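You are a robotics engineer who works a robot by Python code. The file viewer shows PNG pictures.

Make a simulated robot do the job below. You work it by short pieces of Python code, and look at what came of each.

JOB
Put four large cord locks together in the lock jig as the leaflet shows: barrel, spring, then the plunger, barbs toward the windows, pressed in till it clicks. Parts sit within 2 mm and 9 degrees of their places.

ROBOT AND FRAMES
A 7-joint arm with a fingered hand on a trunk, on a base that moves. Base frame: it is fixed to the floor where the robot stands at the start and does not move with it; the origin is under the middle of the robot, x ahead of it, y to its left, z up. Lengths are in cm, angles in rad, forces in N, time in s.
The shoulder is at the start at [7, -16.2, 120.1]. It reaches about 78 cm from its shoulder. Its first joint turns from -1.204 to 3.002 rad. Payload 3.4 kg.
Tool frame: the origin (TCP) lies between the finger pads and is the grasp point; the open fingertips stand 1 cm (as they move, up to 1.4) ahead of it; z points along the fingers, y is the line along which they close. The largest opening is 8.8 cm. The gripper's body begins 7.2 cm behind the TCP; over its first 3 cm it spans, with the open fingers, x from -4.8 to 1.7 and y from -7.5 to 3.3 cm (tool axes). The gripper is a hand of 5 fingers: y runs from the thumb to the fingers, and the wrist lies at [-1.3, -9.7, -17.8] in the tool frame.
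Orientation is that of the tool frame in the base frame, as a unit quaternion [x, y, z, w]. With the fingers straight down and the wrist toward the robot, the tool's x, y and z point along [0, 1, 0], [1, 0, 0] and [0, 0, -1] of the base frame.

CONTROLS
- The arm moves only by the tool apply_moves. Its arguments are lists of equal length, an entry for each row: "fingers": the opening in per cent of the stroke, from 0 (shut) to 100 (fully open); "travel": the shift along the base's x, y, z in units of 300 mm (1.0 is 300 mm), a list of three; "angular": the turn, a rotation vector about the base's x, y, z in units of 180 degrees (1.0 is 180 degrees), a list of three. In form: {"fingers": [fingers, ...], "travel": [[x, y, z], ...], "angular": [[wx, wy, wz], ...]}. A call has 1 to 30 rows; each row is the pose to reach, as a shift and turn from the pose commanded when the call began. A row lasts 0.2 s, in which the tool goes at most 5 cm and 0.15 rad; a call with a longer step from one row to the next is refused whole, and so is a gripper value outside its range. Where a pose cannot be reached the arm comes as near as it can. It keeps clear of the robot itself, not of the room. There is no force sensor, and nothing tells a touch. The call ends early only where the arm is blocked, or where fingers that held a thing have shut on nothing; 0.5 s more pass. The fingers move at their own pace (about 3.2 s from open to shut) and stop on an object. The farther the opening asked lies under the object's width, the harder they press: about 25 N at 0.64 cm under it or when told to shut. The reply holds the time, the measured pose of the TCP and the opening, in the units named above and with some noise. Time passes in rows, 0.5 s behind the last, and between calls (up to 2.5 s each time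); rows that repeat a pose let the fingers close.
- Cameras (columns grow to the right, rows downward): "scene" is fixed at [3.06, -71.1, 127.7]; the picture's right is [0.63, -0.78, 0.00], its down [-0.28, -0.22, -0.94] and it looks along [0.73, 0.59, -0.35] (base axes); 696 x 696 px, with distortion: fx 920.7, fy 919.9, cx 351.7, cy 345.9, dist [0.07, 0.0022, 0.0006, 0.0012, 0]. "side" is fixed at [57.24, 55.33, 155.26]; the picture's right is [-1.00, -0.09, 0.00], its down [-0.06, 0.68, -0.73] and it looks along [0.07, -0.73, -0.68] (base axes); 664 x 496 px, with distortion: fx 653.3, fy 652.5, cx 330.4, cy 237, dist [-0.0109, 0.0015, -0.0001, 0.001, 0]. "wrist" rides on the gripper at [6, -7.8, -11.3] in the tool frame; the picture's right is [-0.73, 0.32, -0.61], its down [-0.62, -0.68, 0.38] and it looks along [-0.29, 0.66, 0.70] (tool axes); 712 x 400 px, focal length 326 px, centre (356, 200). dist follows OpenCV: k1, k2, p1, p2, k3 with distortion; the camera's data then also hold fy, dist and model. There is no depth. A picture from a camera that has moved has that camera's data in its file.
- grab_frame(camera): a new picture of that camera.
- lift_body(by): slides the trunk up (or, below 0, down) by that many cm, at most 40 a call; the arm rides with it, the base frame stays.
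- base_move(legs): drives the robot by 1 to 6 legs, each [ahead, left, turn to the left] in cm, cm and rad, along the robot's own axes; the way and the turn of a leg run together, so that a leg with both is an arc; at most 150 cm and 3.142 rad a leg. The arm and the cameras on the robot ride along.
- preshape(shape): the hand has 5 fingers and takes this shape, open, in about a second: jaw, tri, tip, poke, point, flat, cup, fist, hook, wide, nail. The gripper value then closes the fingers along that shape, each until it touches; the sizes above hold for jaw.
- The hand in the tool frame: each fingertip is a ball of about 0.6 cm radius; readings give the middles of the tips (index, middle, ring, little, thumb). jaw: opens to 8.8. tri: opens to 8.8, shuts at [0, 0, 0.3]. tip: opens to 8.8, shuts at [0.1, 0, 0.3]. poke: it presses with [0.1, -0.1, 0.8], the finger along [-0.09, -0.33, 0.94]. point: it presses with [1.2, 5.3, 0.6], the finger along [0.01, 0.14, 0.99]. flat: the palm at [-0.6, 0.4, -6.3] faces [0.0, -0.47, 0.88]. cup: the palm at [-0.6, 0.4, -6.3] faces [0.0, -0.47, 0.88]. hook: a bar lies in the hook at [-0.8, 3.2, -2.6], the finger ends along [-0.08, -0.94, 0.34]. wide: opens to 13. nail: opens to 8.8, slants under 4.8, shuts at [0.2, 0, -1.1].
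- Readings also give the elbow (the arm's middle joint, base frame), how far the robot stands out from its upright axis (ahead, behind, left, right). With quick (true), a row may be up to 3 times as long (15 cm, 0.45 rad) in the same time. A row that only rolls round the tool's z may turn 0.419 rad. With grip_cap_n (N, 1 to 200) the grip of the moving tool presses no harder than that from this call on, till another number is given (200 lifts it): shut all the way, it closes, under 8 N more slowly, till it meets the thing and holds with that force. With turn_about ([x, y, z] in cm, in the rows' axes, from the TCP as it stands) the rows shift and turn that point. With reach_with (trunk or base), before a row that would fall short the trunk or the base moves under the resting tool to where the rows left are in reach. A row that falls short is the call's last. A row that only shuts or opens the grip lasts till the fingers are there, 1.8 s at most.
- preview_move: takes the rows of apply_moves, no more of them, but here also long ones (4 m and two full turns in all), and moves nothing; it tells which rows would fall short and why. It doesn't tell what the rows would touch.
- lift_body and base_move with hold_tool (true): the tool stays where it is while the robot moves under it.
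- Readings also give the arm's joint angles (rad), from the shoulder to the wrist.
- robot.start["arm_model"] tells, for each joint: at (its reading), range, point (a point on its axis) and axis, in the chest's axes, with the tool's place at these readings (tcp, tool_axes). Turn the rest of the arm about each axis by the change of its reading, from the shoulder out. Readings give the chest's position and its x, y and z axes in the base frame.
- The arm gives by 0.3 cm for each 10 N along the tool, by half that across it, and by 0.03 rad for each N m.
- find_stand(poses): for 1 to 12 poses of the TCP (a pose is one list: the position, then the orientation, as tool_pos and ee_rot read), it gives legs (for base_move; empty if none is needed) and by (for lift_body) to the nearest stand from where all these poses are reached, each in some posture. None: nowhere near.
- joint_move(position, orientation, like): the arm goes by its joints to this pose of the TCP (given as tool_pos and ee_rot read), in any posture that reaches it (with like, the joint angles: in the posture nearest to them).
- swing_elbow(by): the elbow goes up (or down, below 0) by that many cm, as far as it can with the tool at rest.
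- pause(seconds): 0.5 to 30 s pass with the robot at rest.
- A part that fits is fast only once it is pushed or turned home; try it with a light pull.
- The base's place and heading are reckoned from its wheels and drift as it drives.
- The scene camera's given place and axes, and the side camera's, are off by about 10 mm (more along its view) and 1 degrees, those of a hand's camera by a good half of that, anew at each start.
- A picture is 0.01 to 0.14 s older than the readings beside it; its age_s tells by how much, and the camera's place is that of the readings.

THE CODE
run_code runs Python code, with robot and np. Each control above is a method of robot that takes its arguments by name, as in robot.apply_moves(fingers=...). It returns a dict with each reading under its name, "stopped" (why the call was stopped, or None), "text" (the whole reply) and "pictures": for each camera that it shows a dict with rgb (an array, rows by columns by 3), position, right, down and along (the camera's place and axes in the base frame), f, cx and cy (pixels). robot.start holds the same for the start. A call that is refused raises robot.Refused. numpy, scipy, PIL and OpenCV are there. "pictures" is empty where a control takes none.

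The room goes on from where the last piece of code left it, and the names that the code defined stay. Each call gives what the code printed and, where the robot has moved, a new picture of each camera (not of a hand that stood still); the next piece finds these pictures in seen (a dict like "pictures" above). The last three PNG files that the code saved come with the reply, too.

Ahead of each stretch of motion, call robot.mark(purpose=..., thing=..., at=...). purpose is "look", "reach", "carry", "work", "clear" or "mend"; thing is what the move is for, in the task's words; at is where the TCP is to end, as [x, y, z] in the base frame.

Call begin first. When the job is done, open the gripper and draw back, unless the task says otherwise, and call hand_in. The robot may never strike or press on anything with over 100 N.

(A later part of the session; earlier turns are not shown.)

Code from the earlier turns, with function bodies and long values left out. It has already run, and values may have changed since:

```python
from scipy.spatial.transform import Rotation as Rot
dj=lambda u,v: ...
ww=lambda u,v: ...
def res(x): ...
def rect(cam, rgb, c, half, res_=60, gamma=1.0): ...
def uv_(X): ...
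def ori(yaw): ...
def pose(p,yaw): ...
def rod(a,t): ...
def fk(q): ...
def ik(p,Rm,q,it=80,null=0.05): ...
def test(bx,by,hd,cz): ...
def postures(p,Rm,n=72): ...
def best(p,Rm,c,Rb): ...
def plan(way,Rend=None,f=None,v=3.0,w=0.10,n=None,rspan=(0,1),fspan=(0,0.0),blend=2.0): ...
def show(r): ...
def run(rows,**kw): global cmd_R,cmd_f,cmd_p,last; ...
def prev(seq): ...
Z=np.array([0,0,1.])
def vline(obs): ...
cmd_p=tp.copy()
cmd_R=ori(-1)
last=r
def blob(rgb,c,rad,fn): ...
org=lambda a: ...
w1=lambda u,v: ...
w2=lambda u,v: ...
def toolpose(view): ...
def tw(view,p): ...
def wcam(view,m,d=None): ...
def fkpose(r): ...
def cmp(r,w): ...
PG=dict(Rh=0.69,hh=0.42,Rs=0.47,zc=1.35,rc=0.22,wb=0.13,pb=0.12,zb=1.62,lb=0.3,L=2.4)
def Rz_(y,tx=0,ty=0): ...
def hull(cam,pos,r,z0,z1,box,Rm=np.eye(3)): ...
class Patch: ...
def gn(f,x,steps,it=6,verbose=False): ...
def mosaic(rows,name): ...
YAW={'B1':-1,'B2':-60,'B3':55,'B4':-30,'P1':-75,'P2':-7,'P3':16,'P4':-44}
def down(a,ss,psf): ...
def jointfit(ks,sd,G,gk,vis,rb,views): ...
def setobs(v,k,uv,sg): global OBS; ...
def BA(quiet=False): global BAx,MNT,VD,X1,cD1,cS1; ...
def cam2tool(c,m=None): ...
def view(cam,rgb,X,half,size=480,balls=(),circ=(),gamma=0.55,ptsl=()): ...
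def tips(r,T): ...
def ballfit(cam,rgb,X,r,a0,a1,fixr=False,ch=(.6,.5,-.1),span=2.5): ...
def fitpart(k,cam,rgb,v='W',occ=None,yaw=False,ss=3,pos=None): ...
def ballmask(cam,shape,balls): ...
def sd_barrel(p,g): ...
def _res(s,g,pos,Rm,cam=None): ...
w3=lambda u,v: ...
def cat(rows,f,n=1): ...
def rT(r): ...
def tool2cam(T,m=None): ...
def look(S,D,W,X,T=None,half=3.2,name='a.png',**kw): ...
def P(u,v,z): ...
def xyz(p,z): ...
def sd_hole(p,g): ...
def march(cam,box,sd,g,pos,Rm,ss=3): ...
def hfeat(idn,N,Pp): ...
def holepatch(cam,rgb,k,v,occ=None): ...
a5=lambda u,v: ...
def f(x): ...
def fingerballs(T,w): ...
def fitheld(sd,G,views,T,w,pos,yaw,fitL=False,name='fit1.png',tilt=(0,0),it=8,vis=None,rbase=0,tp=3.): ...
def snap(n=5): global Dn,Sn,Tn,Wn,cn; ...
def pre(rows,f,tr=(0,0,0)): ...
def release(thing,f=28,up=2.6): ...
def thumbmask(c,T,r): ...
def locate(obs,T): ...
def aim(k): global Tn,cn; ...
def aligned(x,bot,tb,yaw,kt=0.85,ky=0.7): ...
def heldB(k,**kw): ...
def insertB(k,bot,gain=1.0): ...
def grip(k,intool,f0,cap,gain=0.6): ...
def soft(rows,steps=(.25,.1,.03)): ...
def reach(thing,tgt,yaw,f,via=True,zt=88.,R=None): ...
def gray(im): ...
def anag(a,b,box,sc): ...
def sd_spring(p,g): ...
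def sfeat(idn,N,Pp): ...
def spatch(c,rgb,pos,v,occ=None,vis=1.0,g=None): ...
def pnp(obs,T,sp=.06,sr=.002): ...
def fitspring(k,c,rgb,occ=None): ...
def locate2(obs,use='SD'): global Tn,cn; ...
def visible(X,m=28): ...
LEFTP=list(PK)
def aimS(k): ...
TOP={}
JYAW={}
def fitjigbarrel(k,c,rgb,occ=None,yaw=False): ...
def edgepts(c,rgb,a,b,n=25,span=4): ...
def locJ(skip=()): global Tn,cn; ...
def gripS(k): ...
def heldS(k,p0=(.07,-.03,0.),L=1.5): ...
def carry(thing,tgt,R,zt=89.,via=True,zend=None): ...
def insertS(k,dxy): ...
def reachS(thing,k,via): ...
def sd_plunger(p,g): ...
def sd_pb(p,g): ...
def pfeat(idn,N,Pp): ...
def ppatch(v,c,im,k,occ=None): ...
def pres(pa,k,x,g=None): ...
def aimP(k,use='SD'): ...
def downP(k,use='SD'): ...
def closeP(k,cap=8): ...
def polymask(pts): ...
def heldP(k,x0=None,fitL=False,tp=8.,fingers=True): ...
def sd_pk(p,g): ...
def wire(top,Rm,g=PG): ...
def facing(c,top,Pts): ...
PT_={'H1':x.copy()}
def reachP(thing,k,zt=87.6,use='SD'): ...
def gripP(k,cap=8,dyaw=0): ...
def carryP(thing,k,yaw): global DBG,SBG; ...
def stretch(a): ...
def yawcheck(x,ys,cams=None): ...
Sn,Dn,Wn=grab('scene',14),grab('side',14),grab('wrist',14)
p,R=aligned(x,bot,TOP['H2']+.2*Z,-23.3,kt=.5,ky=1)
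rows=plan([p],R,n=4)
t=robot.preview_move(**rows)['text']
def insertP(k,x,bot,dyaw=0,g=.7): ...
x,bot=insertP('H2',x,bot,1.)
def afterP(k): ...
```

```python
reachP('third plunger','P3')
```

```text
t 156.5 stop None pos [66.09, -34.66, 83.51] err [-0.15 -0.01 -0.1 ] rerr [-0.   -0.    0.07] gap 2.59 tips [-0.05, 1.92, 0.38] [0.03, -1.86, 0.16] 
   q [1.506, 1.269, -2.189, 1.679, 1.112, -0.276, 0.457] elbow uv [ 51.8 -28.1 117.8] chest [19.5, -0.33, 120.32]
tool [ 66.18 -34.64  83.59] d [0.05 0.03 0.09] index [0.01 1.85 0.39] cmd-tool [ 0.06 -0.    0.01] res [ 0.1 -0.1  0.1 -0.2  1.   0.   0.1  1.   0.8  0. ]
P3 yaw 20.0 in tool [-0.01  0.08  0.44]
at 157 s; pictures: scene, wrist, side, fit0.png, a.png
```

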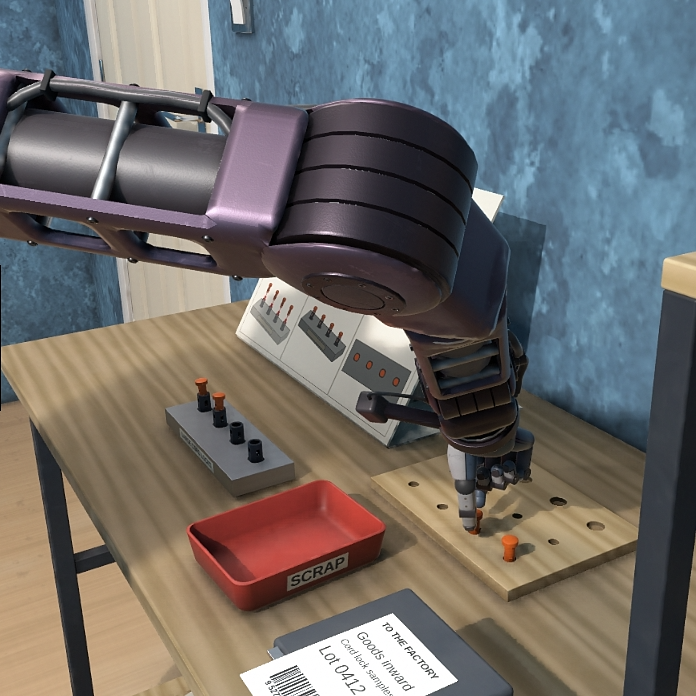

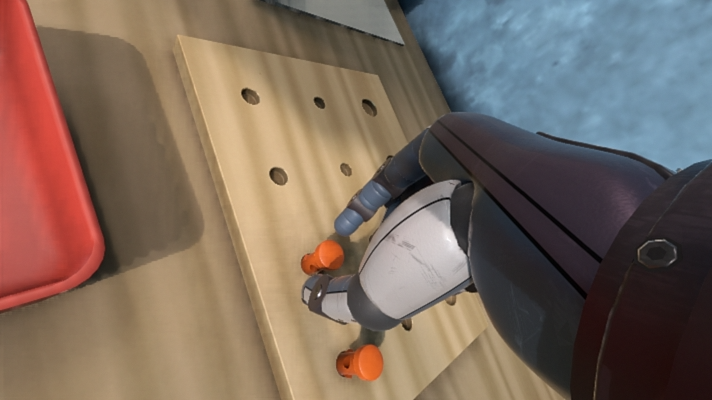

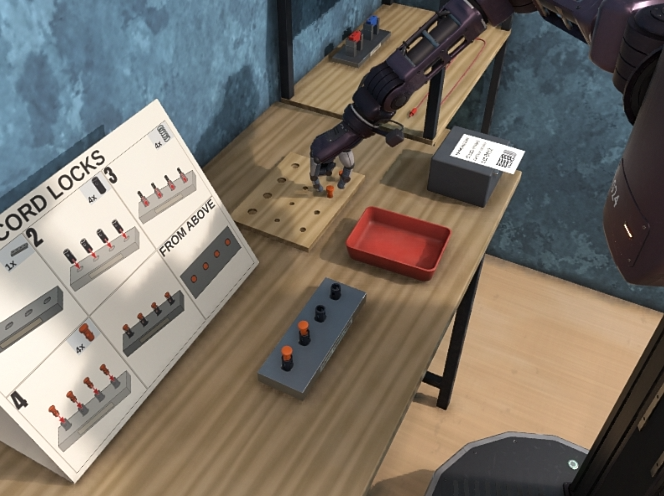

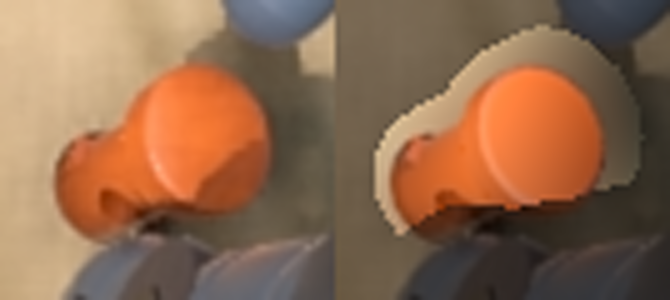

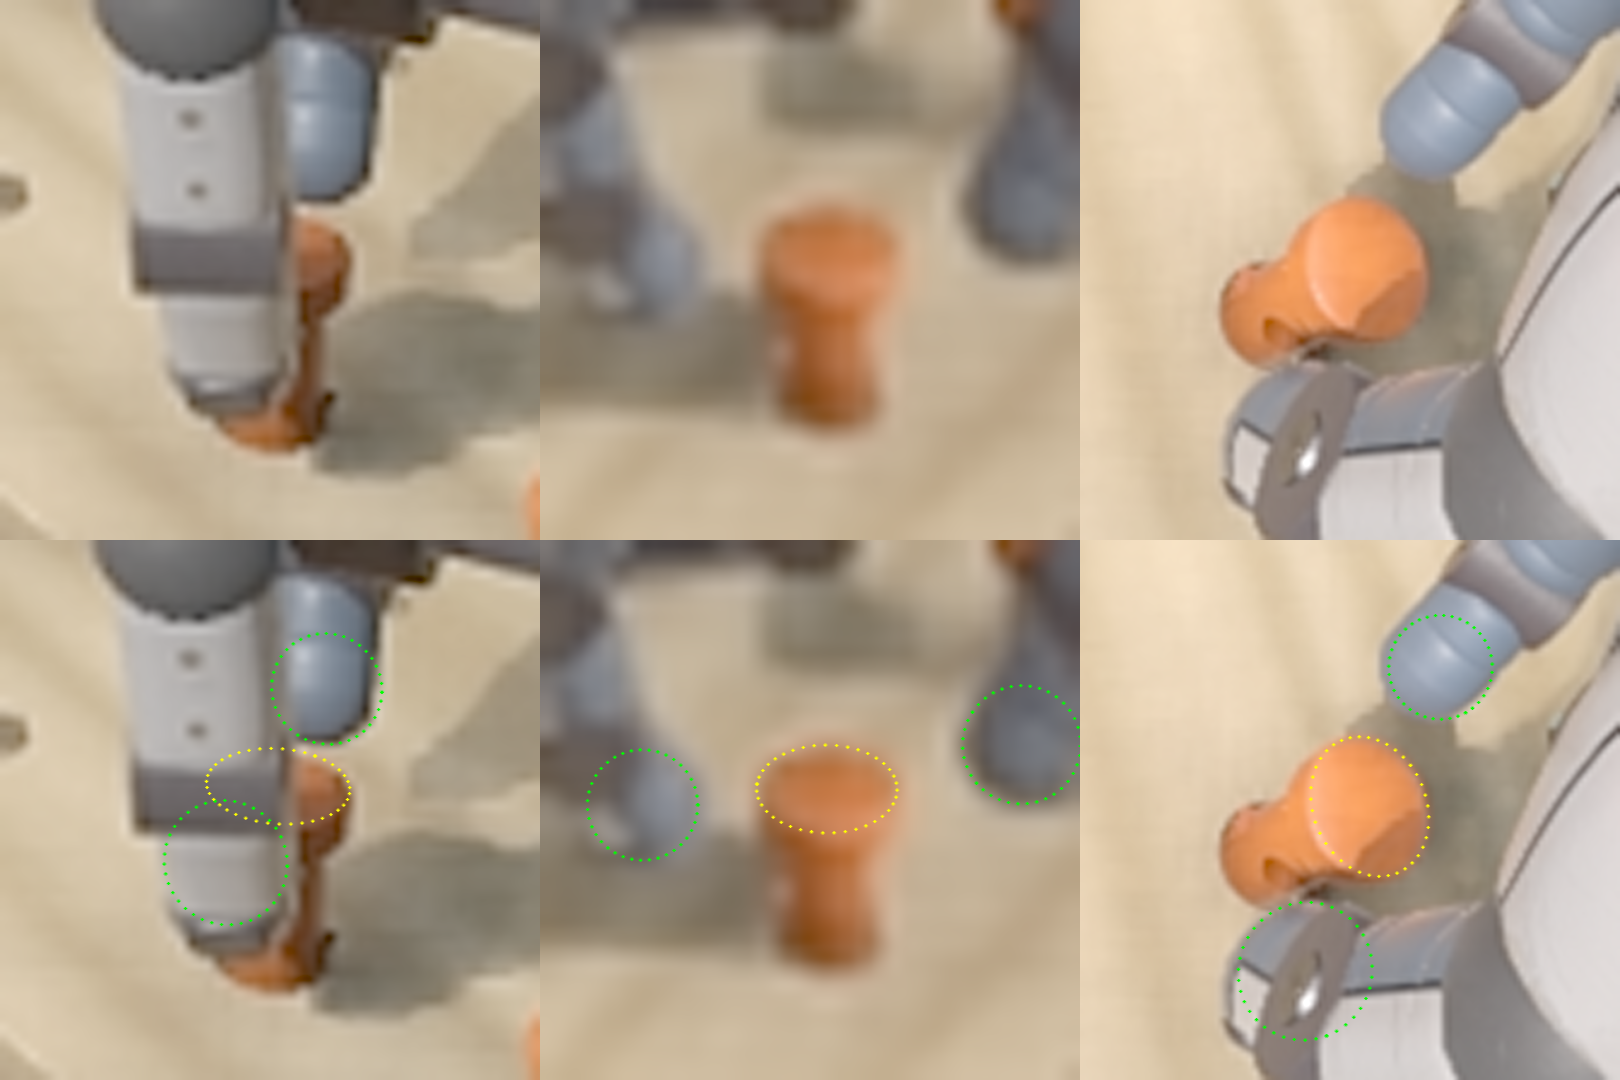

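```python
import inspect
try:
    for y0 in [-60,-47,-35]:
        pa=ppatch('W',cn,Wn,'P4',occ=thumbmask(cn,Tn,last)); x_,s_,e_=gn(lambda x:pres(pa,'P4',x),[0,0,y0],[.025,.025,3],it=9); print(y0,x_.round(2),s_.round(2),e_)
    mosaic([[pa.pic(300,.9)]],'fit0.png')
except Exception as e: print('err',e)
try: gripP('P3')
except Exception as e: print('err',e)
LEFTP.remove('P3')
print('b.png')
```

```text
-60 [ -0.01   0.01 -50.78] [0.   0.   0.57] 1.446297368741563
-47 [ -0.01   0.01 -50.7 ] [0.   0.   0.57] 1.4447538198361096
-35 [ -0.01   0.01 -49.91] [0.   0.   0.62] 1.445457994063728
t 158.6 stop None pos [66.15, -34.66, 83.25] err [-0.19 -0.01  0.04] rerr [-0.02  0.16  0.07] gap 1.18 tips [0.11, 1.21, 0.31] [-0.05, -1.23, 0.21] 
   q [1.494, 1.258, -2.185, 1.667, 1.105, -0.269, 0.466] elbow uv [ 51.9 -28.1 117.5] chest [19.5, -0.33, 120.32]
after grip [ 0.01  0.04 43.85] 3.2
b.png
at 159 s; pictures: scene, wrist, side, fit0.png, b.png
```

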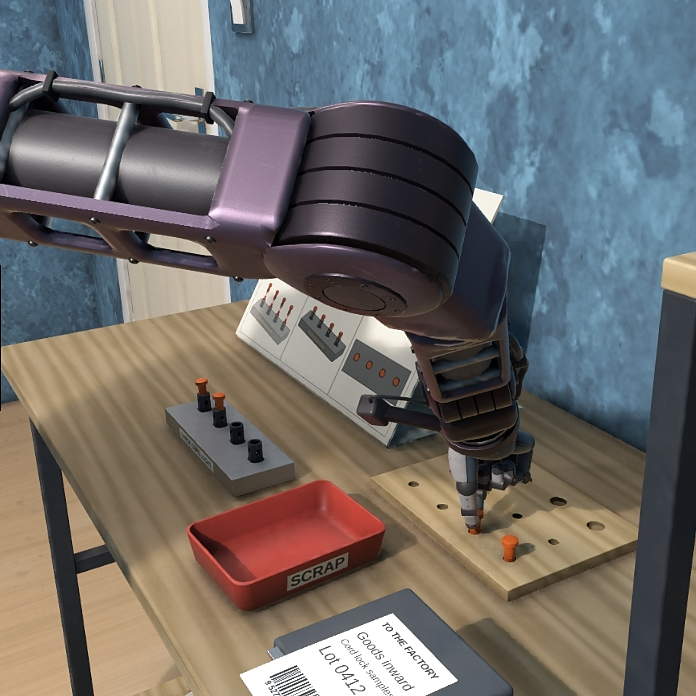

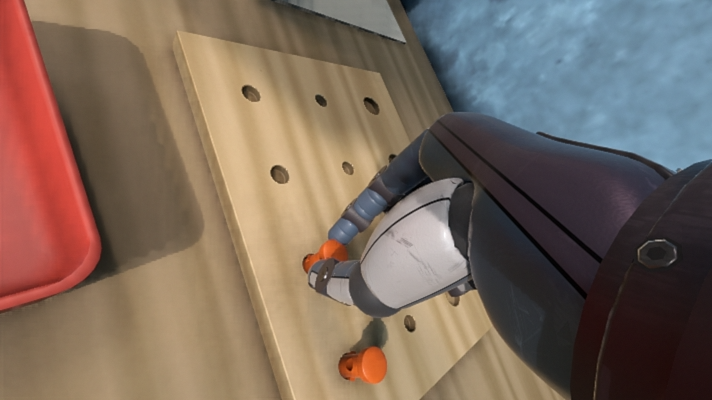

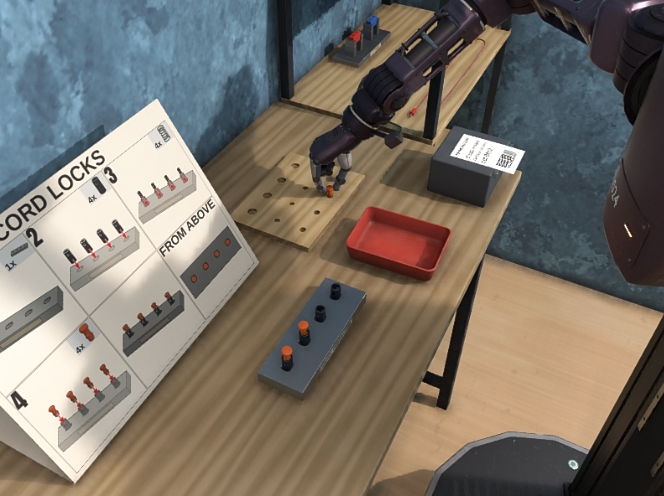

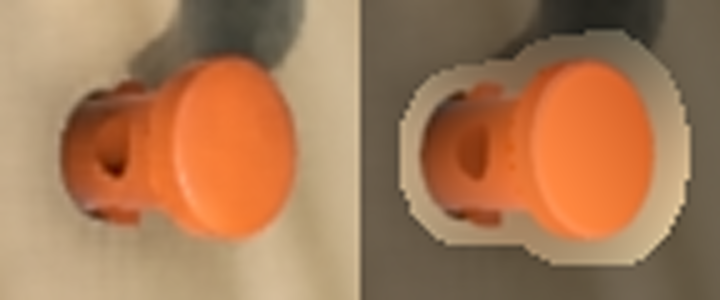

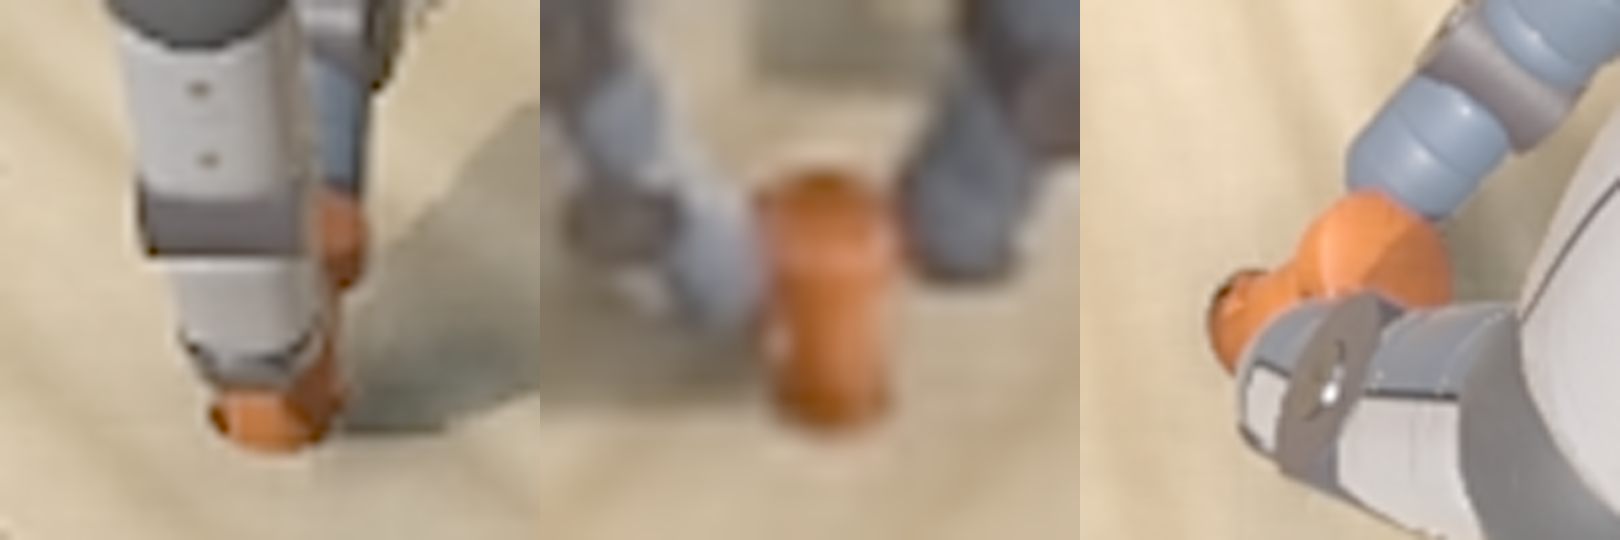

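```python
YAW['P4']=-51.0
x,bot=carryP('third plunger','H3',JYAW['H3']-1)
yawcheck(x,(x[3]-10,x[3],x[3]+10)); print('a.png fit1.png')
```

```text
t 162.9 stop None pos [64.73, -5.74, 87.16] err [-0.03 -0.02 -0.02] rerr [ 0.16 -0.03 -0.23] gap 1.25 tips [0.01, 1.14, 0.24] [-0.05, -1.23, 0.21] 
   q [1.693, 0.283, -2.321, 2.025, 0.81, -1.33, 2.449] elbow uv [ 61.1  -0.5 122.4] chest [19.44, -0.26, 120.49]
locJ [64.78 -5.67 87.24] d [0.07 0.03 0.08] cmd-tool [-0.02 -0.04 -0.06] res [] edge 0.35
top [64.8  -5.83 87.07] yaw,tilt [-21.9   0.6   0.5] L 2.39 bot-mouth [-0.02 -0.13  0.5 ] top in tool [-0.13  0.08  0.17] rms 0.81 
 per view [([0.0, 0.0, -26.6], 2.6), ([0.04, -0.0, -25.38], 5.3), ([-0.0, -0.01, -19.64], 1.8)]
a.png fit1.png
at 163 s; pictures: scene, wrist, side, fit1.png, a.png
```

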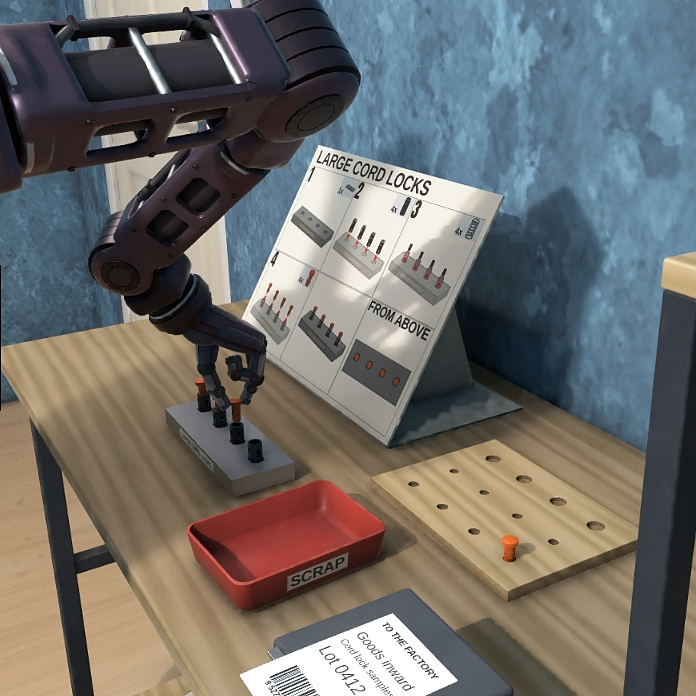

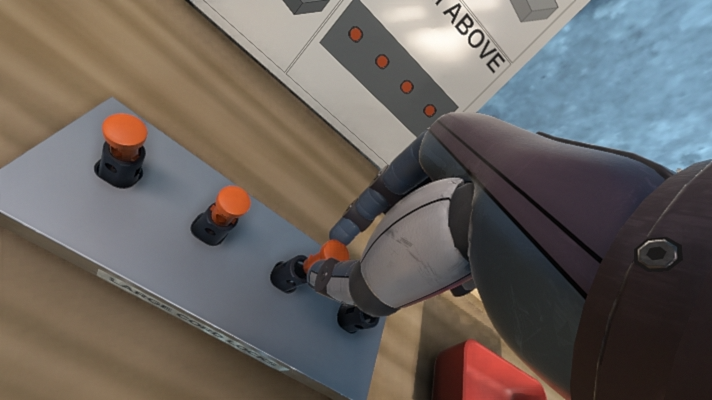

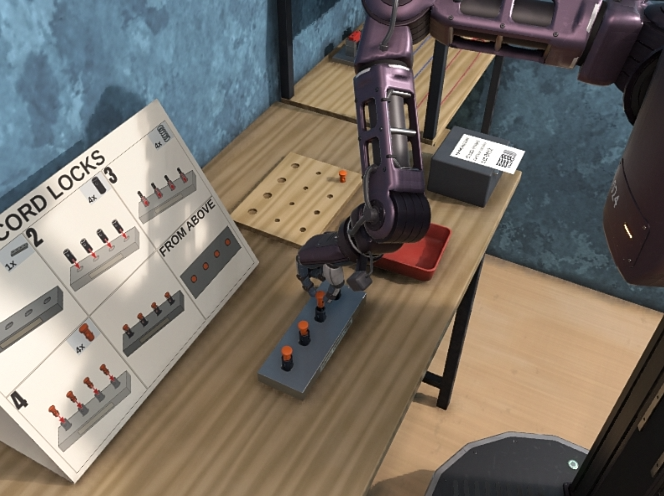

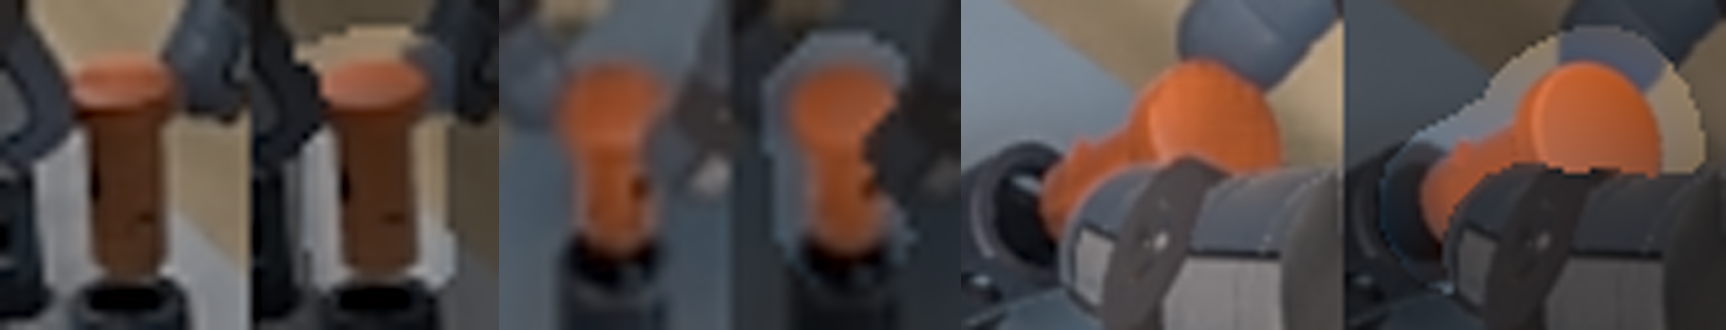

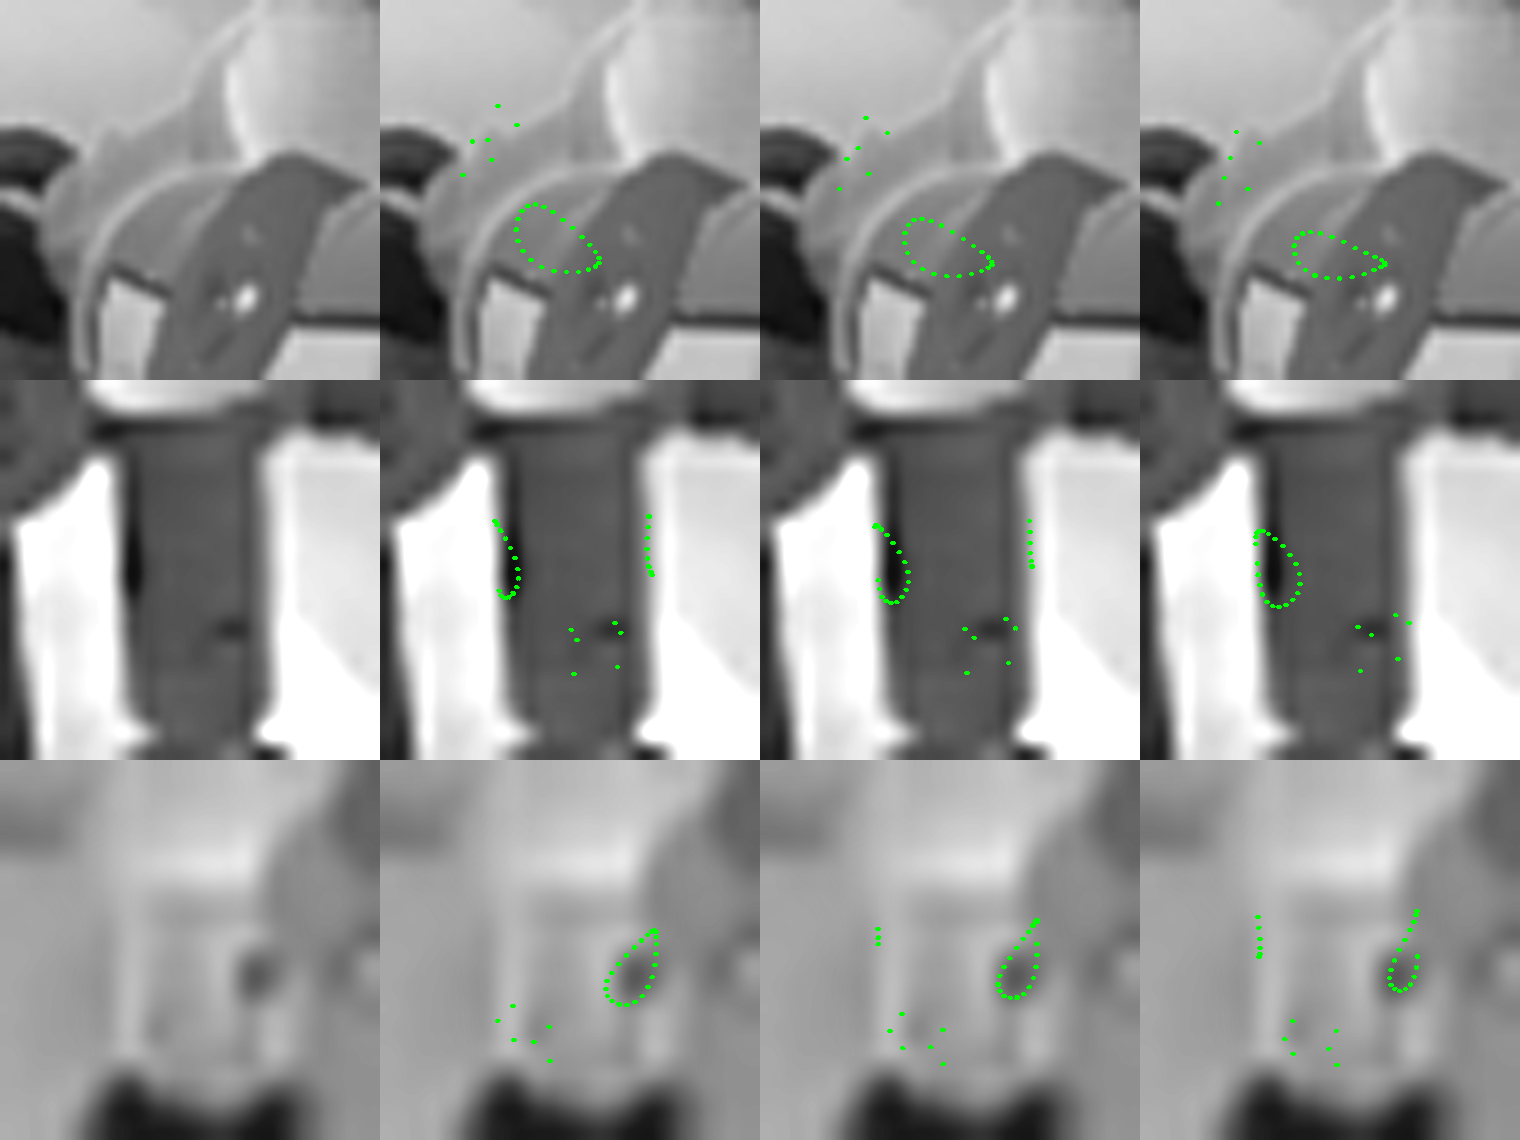

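```python
k='H3'; x[3]=-23.5
p,R=aligned(x,bot,TOP[k]+.2*Z+[0,-.02,0],JYAW[k],kt=.5,ky=1)
rows=plan([p],R,n=3); pv=robot.preview_move(**rows); print(pv['text'][:200])
run(rows); snap(); locJ(skip=list(PT_)); x,bot=heldP(k); print('fit1.png')
```

```text
every row is in reach
fingertips at the last pose, as now bent (base frame): [[65.8, -6.0, 86.6], [64.3, -6.1, 91.5], [63.5, -7.3, 92.2], [63.1, -8.1, 92.6], [63.6, -5.1, 86.7]]
t 163.7 stop None pos [64.81, -5.47, 87.01] err [0.04 0.13 0.13] rerr [ 0.31 -0.01  0.11] gap 1.25 tips [0.01, 1.14, 0.24] [-0.05, -1.23, 0.21] 
   q [1.688, 0.278, -2.327, 2.019, 0.794, -1.326, 2.44] elbow uv [ 61.2  -0.1 122. ] chest [19.45, -0.26, 120.49]
locJ [64.82 -5.55 87.  ] d [-0.02 -0.03  0.  ] cmd-tool [-0.06 -0.05 -0.12] res [] edge 0.44
top [64.84 -5.69 86.84] yaw,tilt [-19.    0.5   0.6] L 2.39 bot-mouth [0.01 0.01 0.27] top in tool [-0.12  0.07  0.16] rms 0.71 
 per view [([-0.0, 0.01, -22.05], 4.7), ([0.04, -0.01, -18.32], 5.1), ([0.01, -0.01, -17.73], 1.4)]
fit1.png
at 164 s; pictures: scene, wrist, side, fit1.png
```

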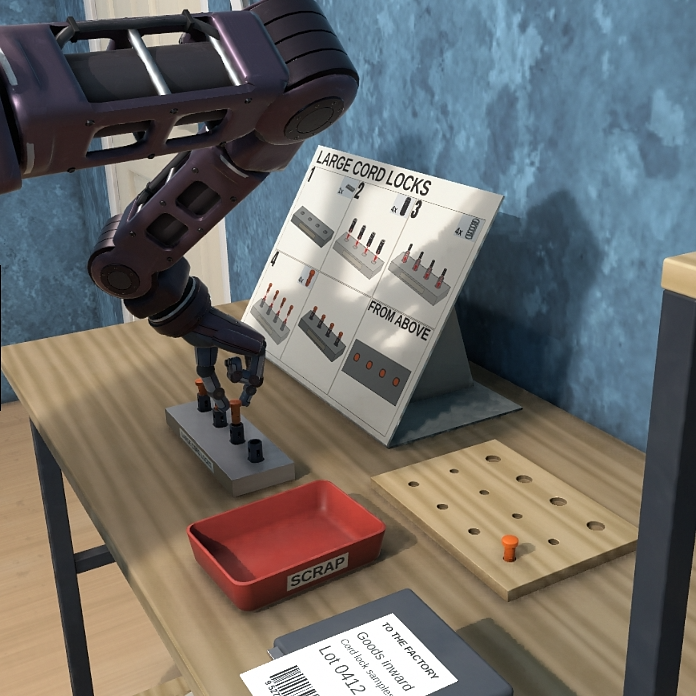

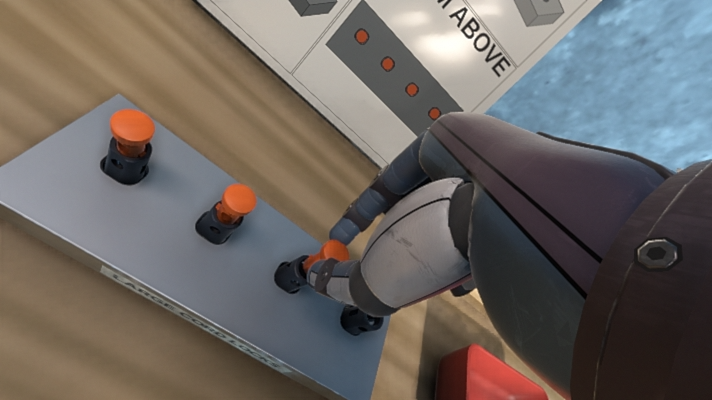

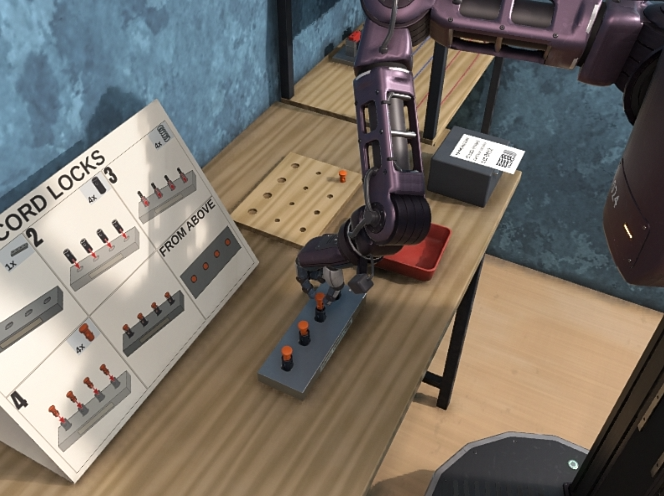

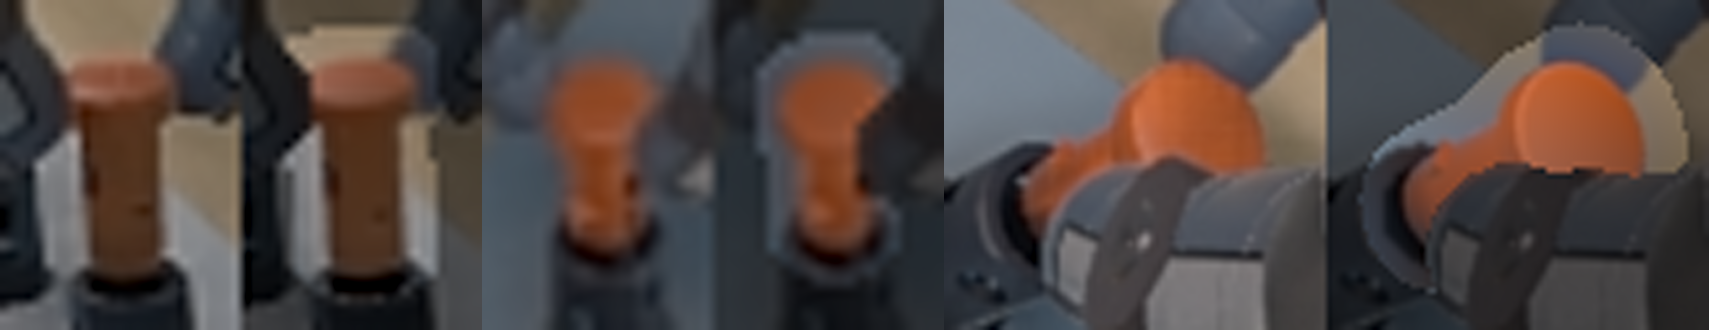

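```python
def insertP(k,x,bot,dyaw=0,g=.7,zend=85.55):
    p0=cmd_p.copy(); dxy=(TOP[k]-bot)*[g,g,0]; R=Rot.from_euler('z',dyaw,degrees=True)*cmd_R; d2=(TOP[k]-x[:3])*[g,g,0]
    run(plan([p0+dxy-.08*Z,p0+dxy-(bot[2]-TOP[k][2]+.15)*Z,p0+(dxy+d2)/2+(zend-x[2])*Z],R,v=.3,blend=.04,rspan=(0,.3))); snap(4); locJ(skip=list(PT_)); x,bot=heldP(k,tp=2)
    look(Sn,Dn,Wn,TOP[k]+.6*Z,Tn,half=2.2,name='a.png'); return x,bot
x,bot=insertP('H3',x,bot,-1); print('a.png fit1.png')
```

```text
t 165.4 stop None pos [64.82, -5.42, 85.74] err [0.07 0.18 0.15] rerr [ 0.09 -0.3   0.13] gap 1.27 tips [0.05, 1.0, 0.29] [0.0, -1.09, 0.24] 
   q [1.651, 0.264, -2.33, 1.99, 0.777, -1.337, 2.456] elbow uv [ 61.2   0.5 120.9] chest [19.41, -0.24, 120.49]
locJ [64.89 -5.46 85.79] d [ 0.05 -0.03  0.04] cmd-tool [-0.13 -0.14 -0.2 ] res [] edge 0.46
top [64.97 -5.64 85.93] yaw,tilt [-30.7   6.7  -1.4] L 2.39 bot-mouth [ 0.23  0.31 -0.63] top in tool [-0.13  0.15 -0.14] rms 0.87 
 per view [([-0.0, 0.01, -30.17], 3.0), ([0.09, -0.06, -44.98], 10.5), ([0.05, -0.01, -45.03], 3.1)]
a.png fit1.png
at 166 s; pictures: scene, wrist, side, fit1.png, a.png
```

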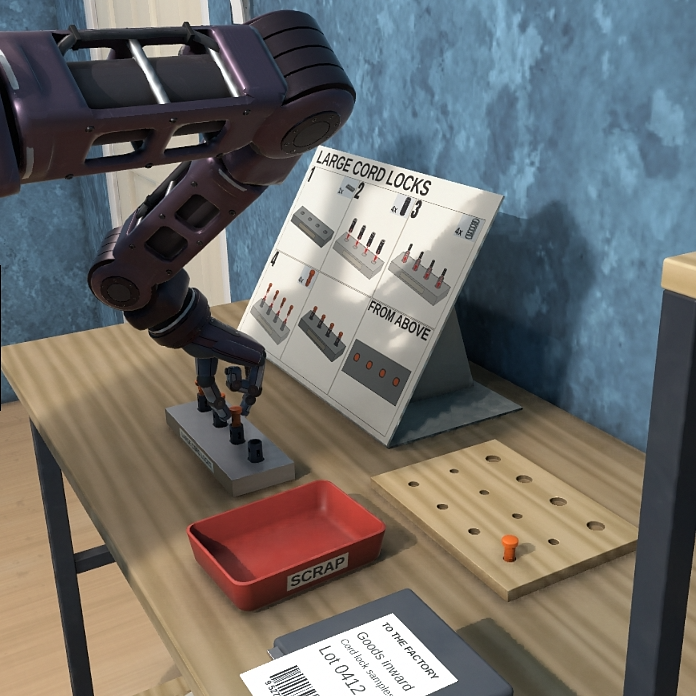

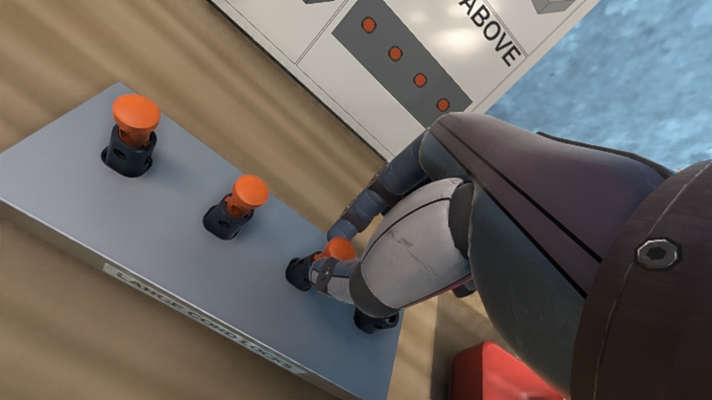

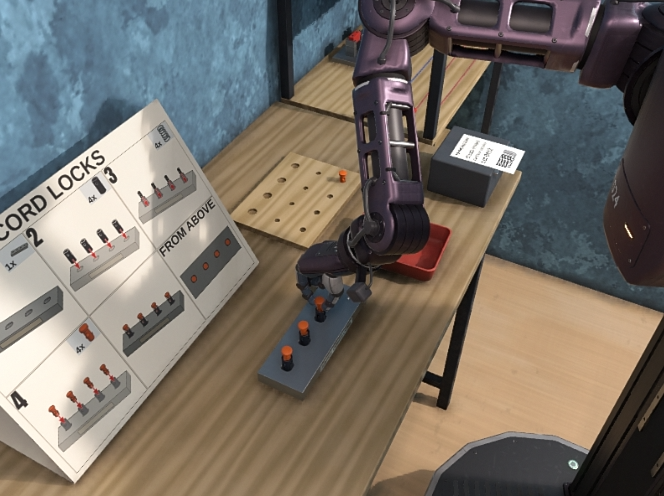

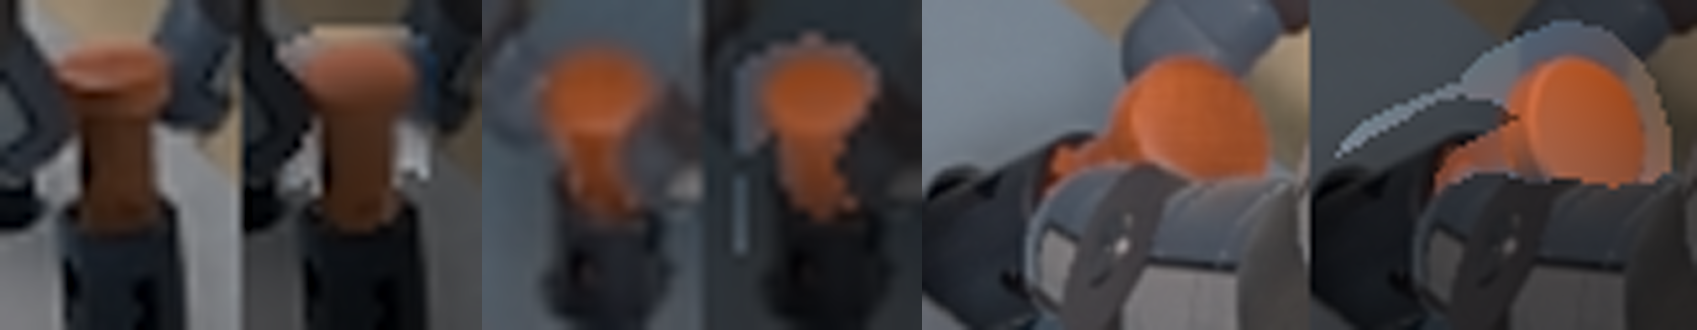

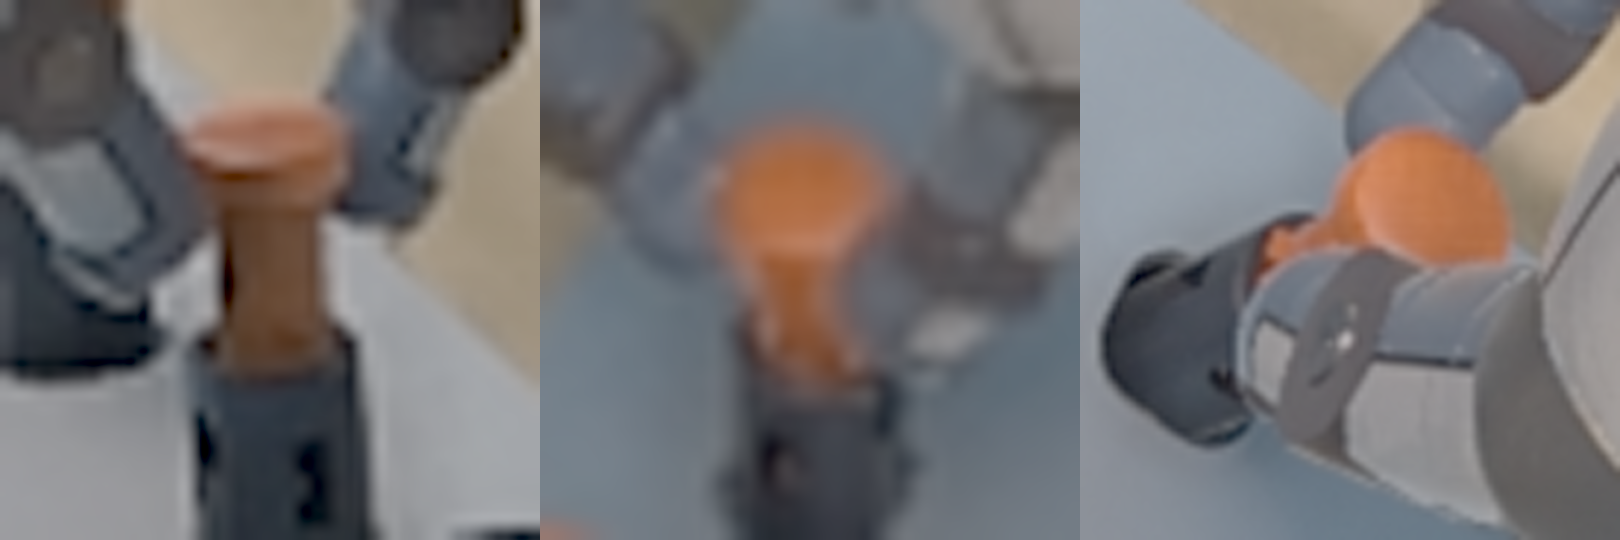

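```python
x,bot=heldP('H3',x0=np.r_[x[:3],-22,0,0,PG['L']],tp=.15)
yawcheck(x,(-42,-32,-22)); print('a.png fit1.png')
```

```text
top [64.91 -5.6  86.07] yaw,tilt [-27.3   0.4   0.4] L 2.39 bot-mouth [ 0.09  0.09 -0.5 ] top in tool [-0.12  0.08 -0.28] rms 0.85 
 per view [([-0.0, 0.04, -31.2], 3.7), ([0.05, 0.02, -36.13], 8.6), ([0.01, -0.01, -15.89], 1.9)]
a.png fit1.png
at 166 s; pictures: fit1.png, a.png
```

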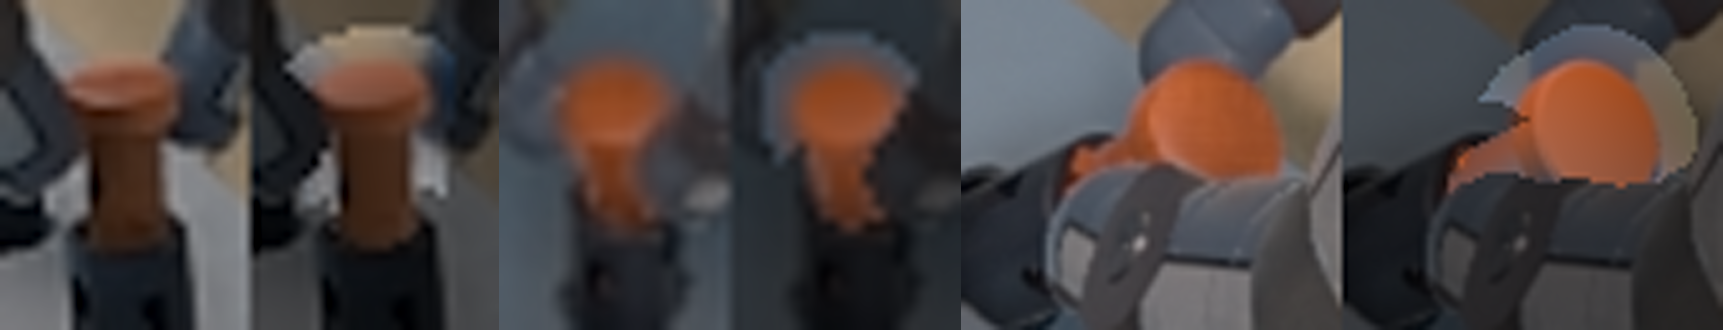

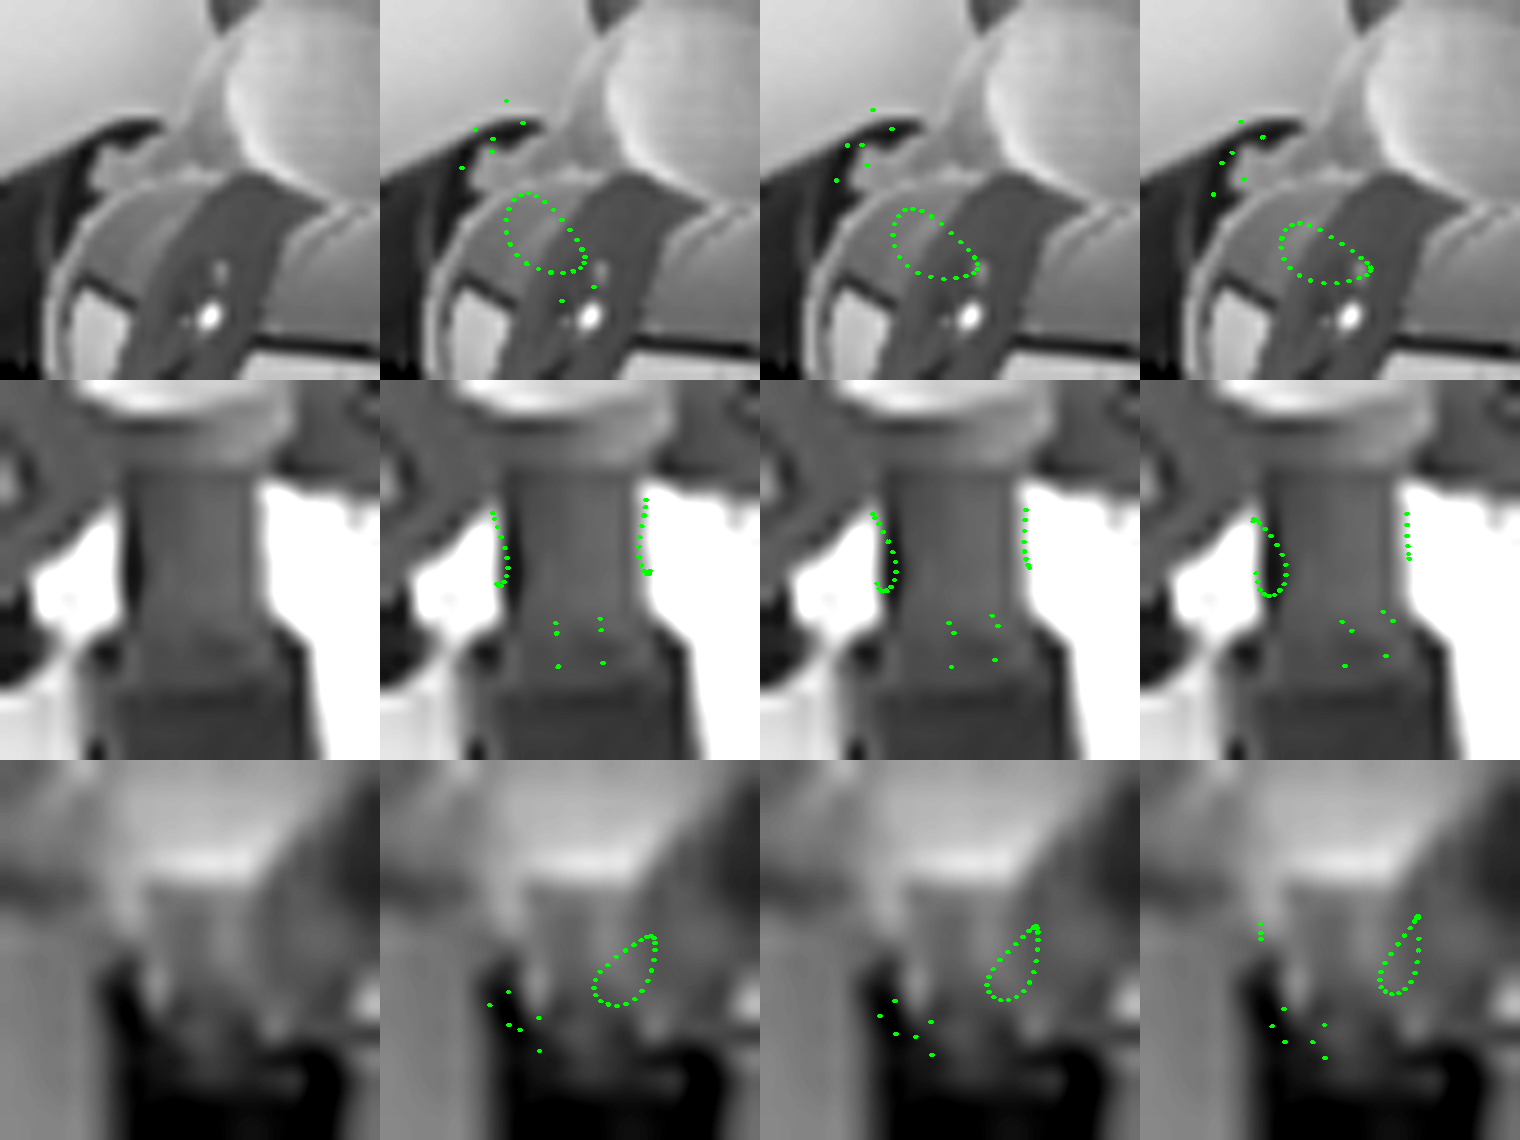

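```python
release('third plunger',28,2.0); afterP('H3'); yawcheck(PT_['H3'],(-32,-22,-12)); print('a.png b.png fit1.png')
```

```text
t 167.2 stop None pos [64.91, -5.47, 87.66] err [0.16 0.13 0.07] rerr [ 0.02 -0.2   0.29] gap 2.34 tips [0.03, 1.81, 0.33] [-0.05, -1.92, 0.26] 
   q [1.693, 0.283, -2.306, 2.028, 0.812, -1.353, 2.435] elbow uv [ 61.   -0.4 122.4] chest [19.44, -0.26, 120.49]
locJ [64.91 -5.52 87.69] d [-0.03 -0.03  0.03] cmd-tool [-0.16 -0.08 -0.1 ] res [] edge 0.48
top [64.96 -5.56 86.07] yaw,tilt [-25.9  -3.8   5.2] L 2.39 bot-mouth [-0.05 -0.04 -0.49] top in tool [-0.01  0.05  1.62] rms 0.58 
 per view [([0.0, 0.05, -29.29], 2.3), ([0.02, 0.02, -32.78], 3.9), ([0.01, -0.02, -23.58], 1.1)]
a.png b.png fit1.png
at 167 s; pictures: scene, wrist, side, fit1.png, b.png, a.png
```

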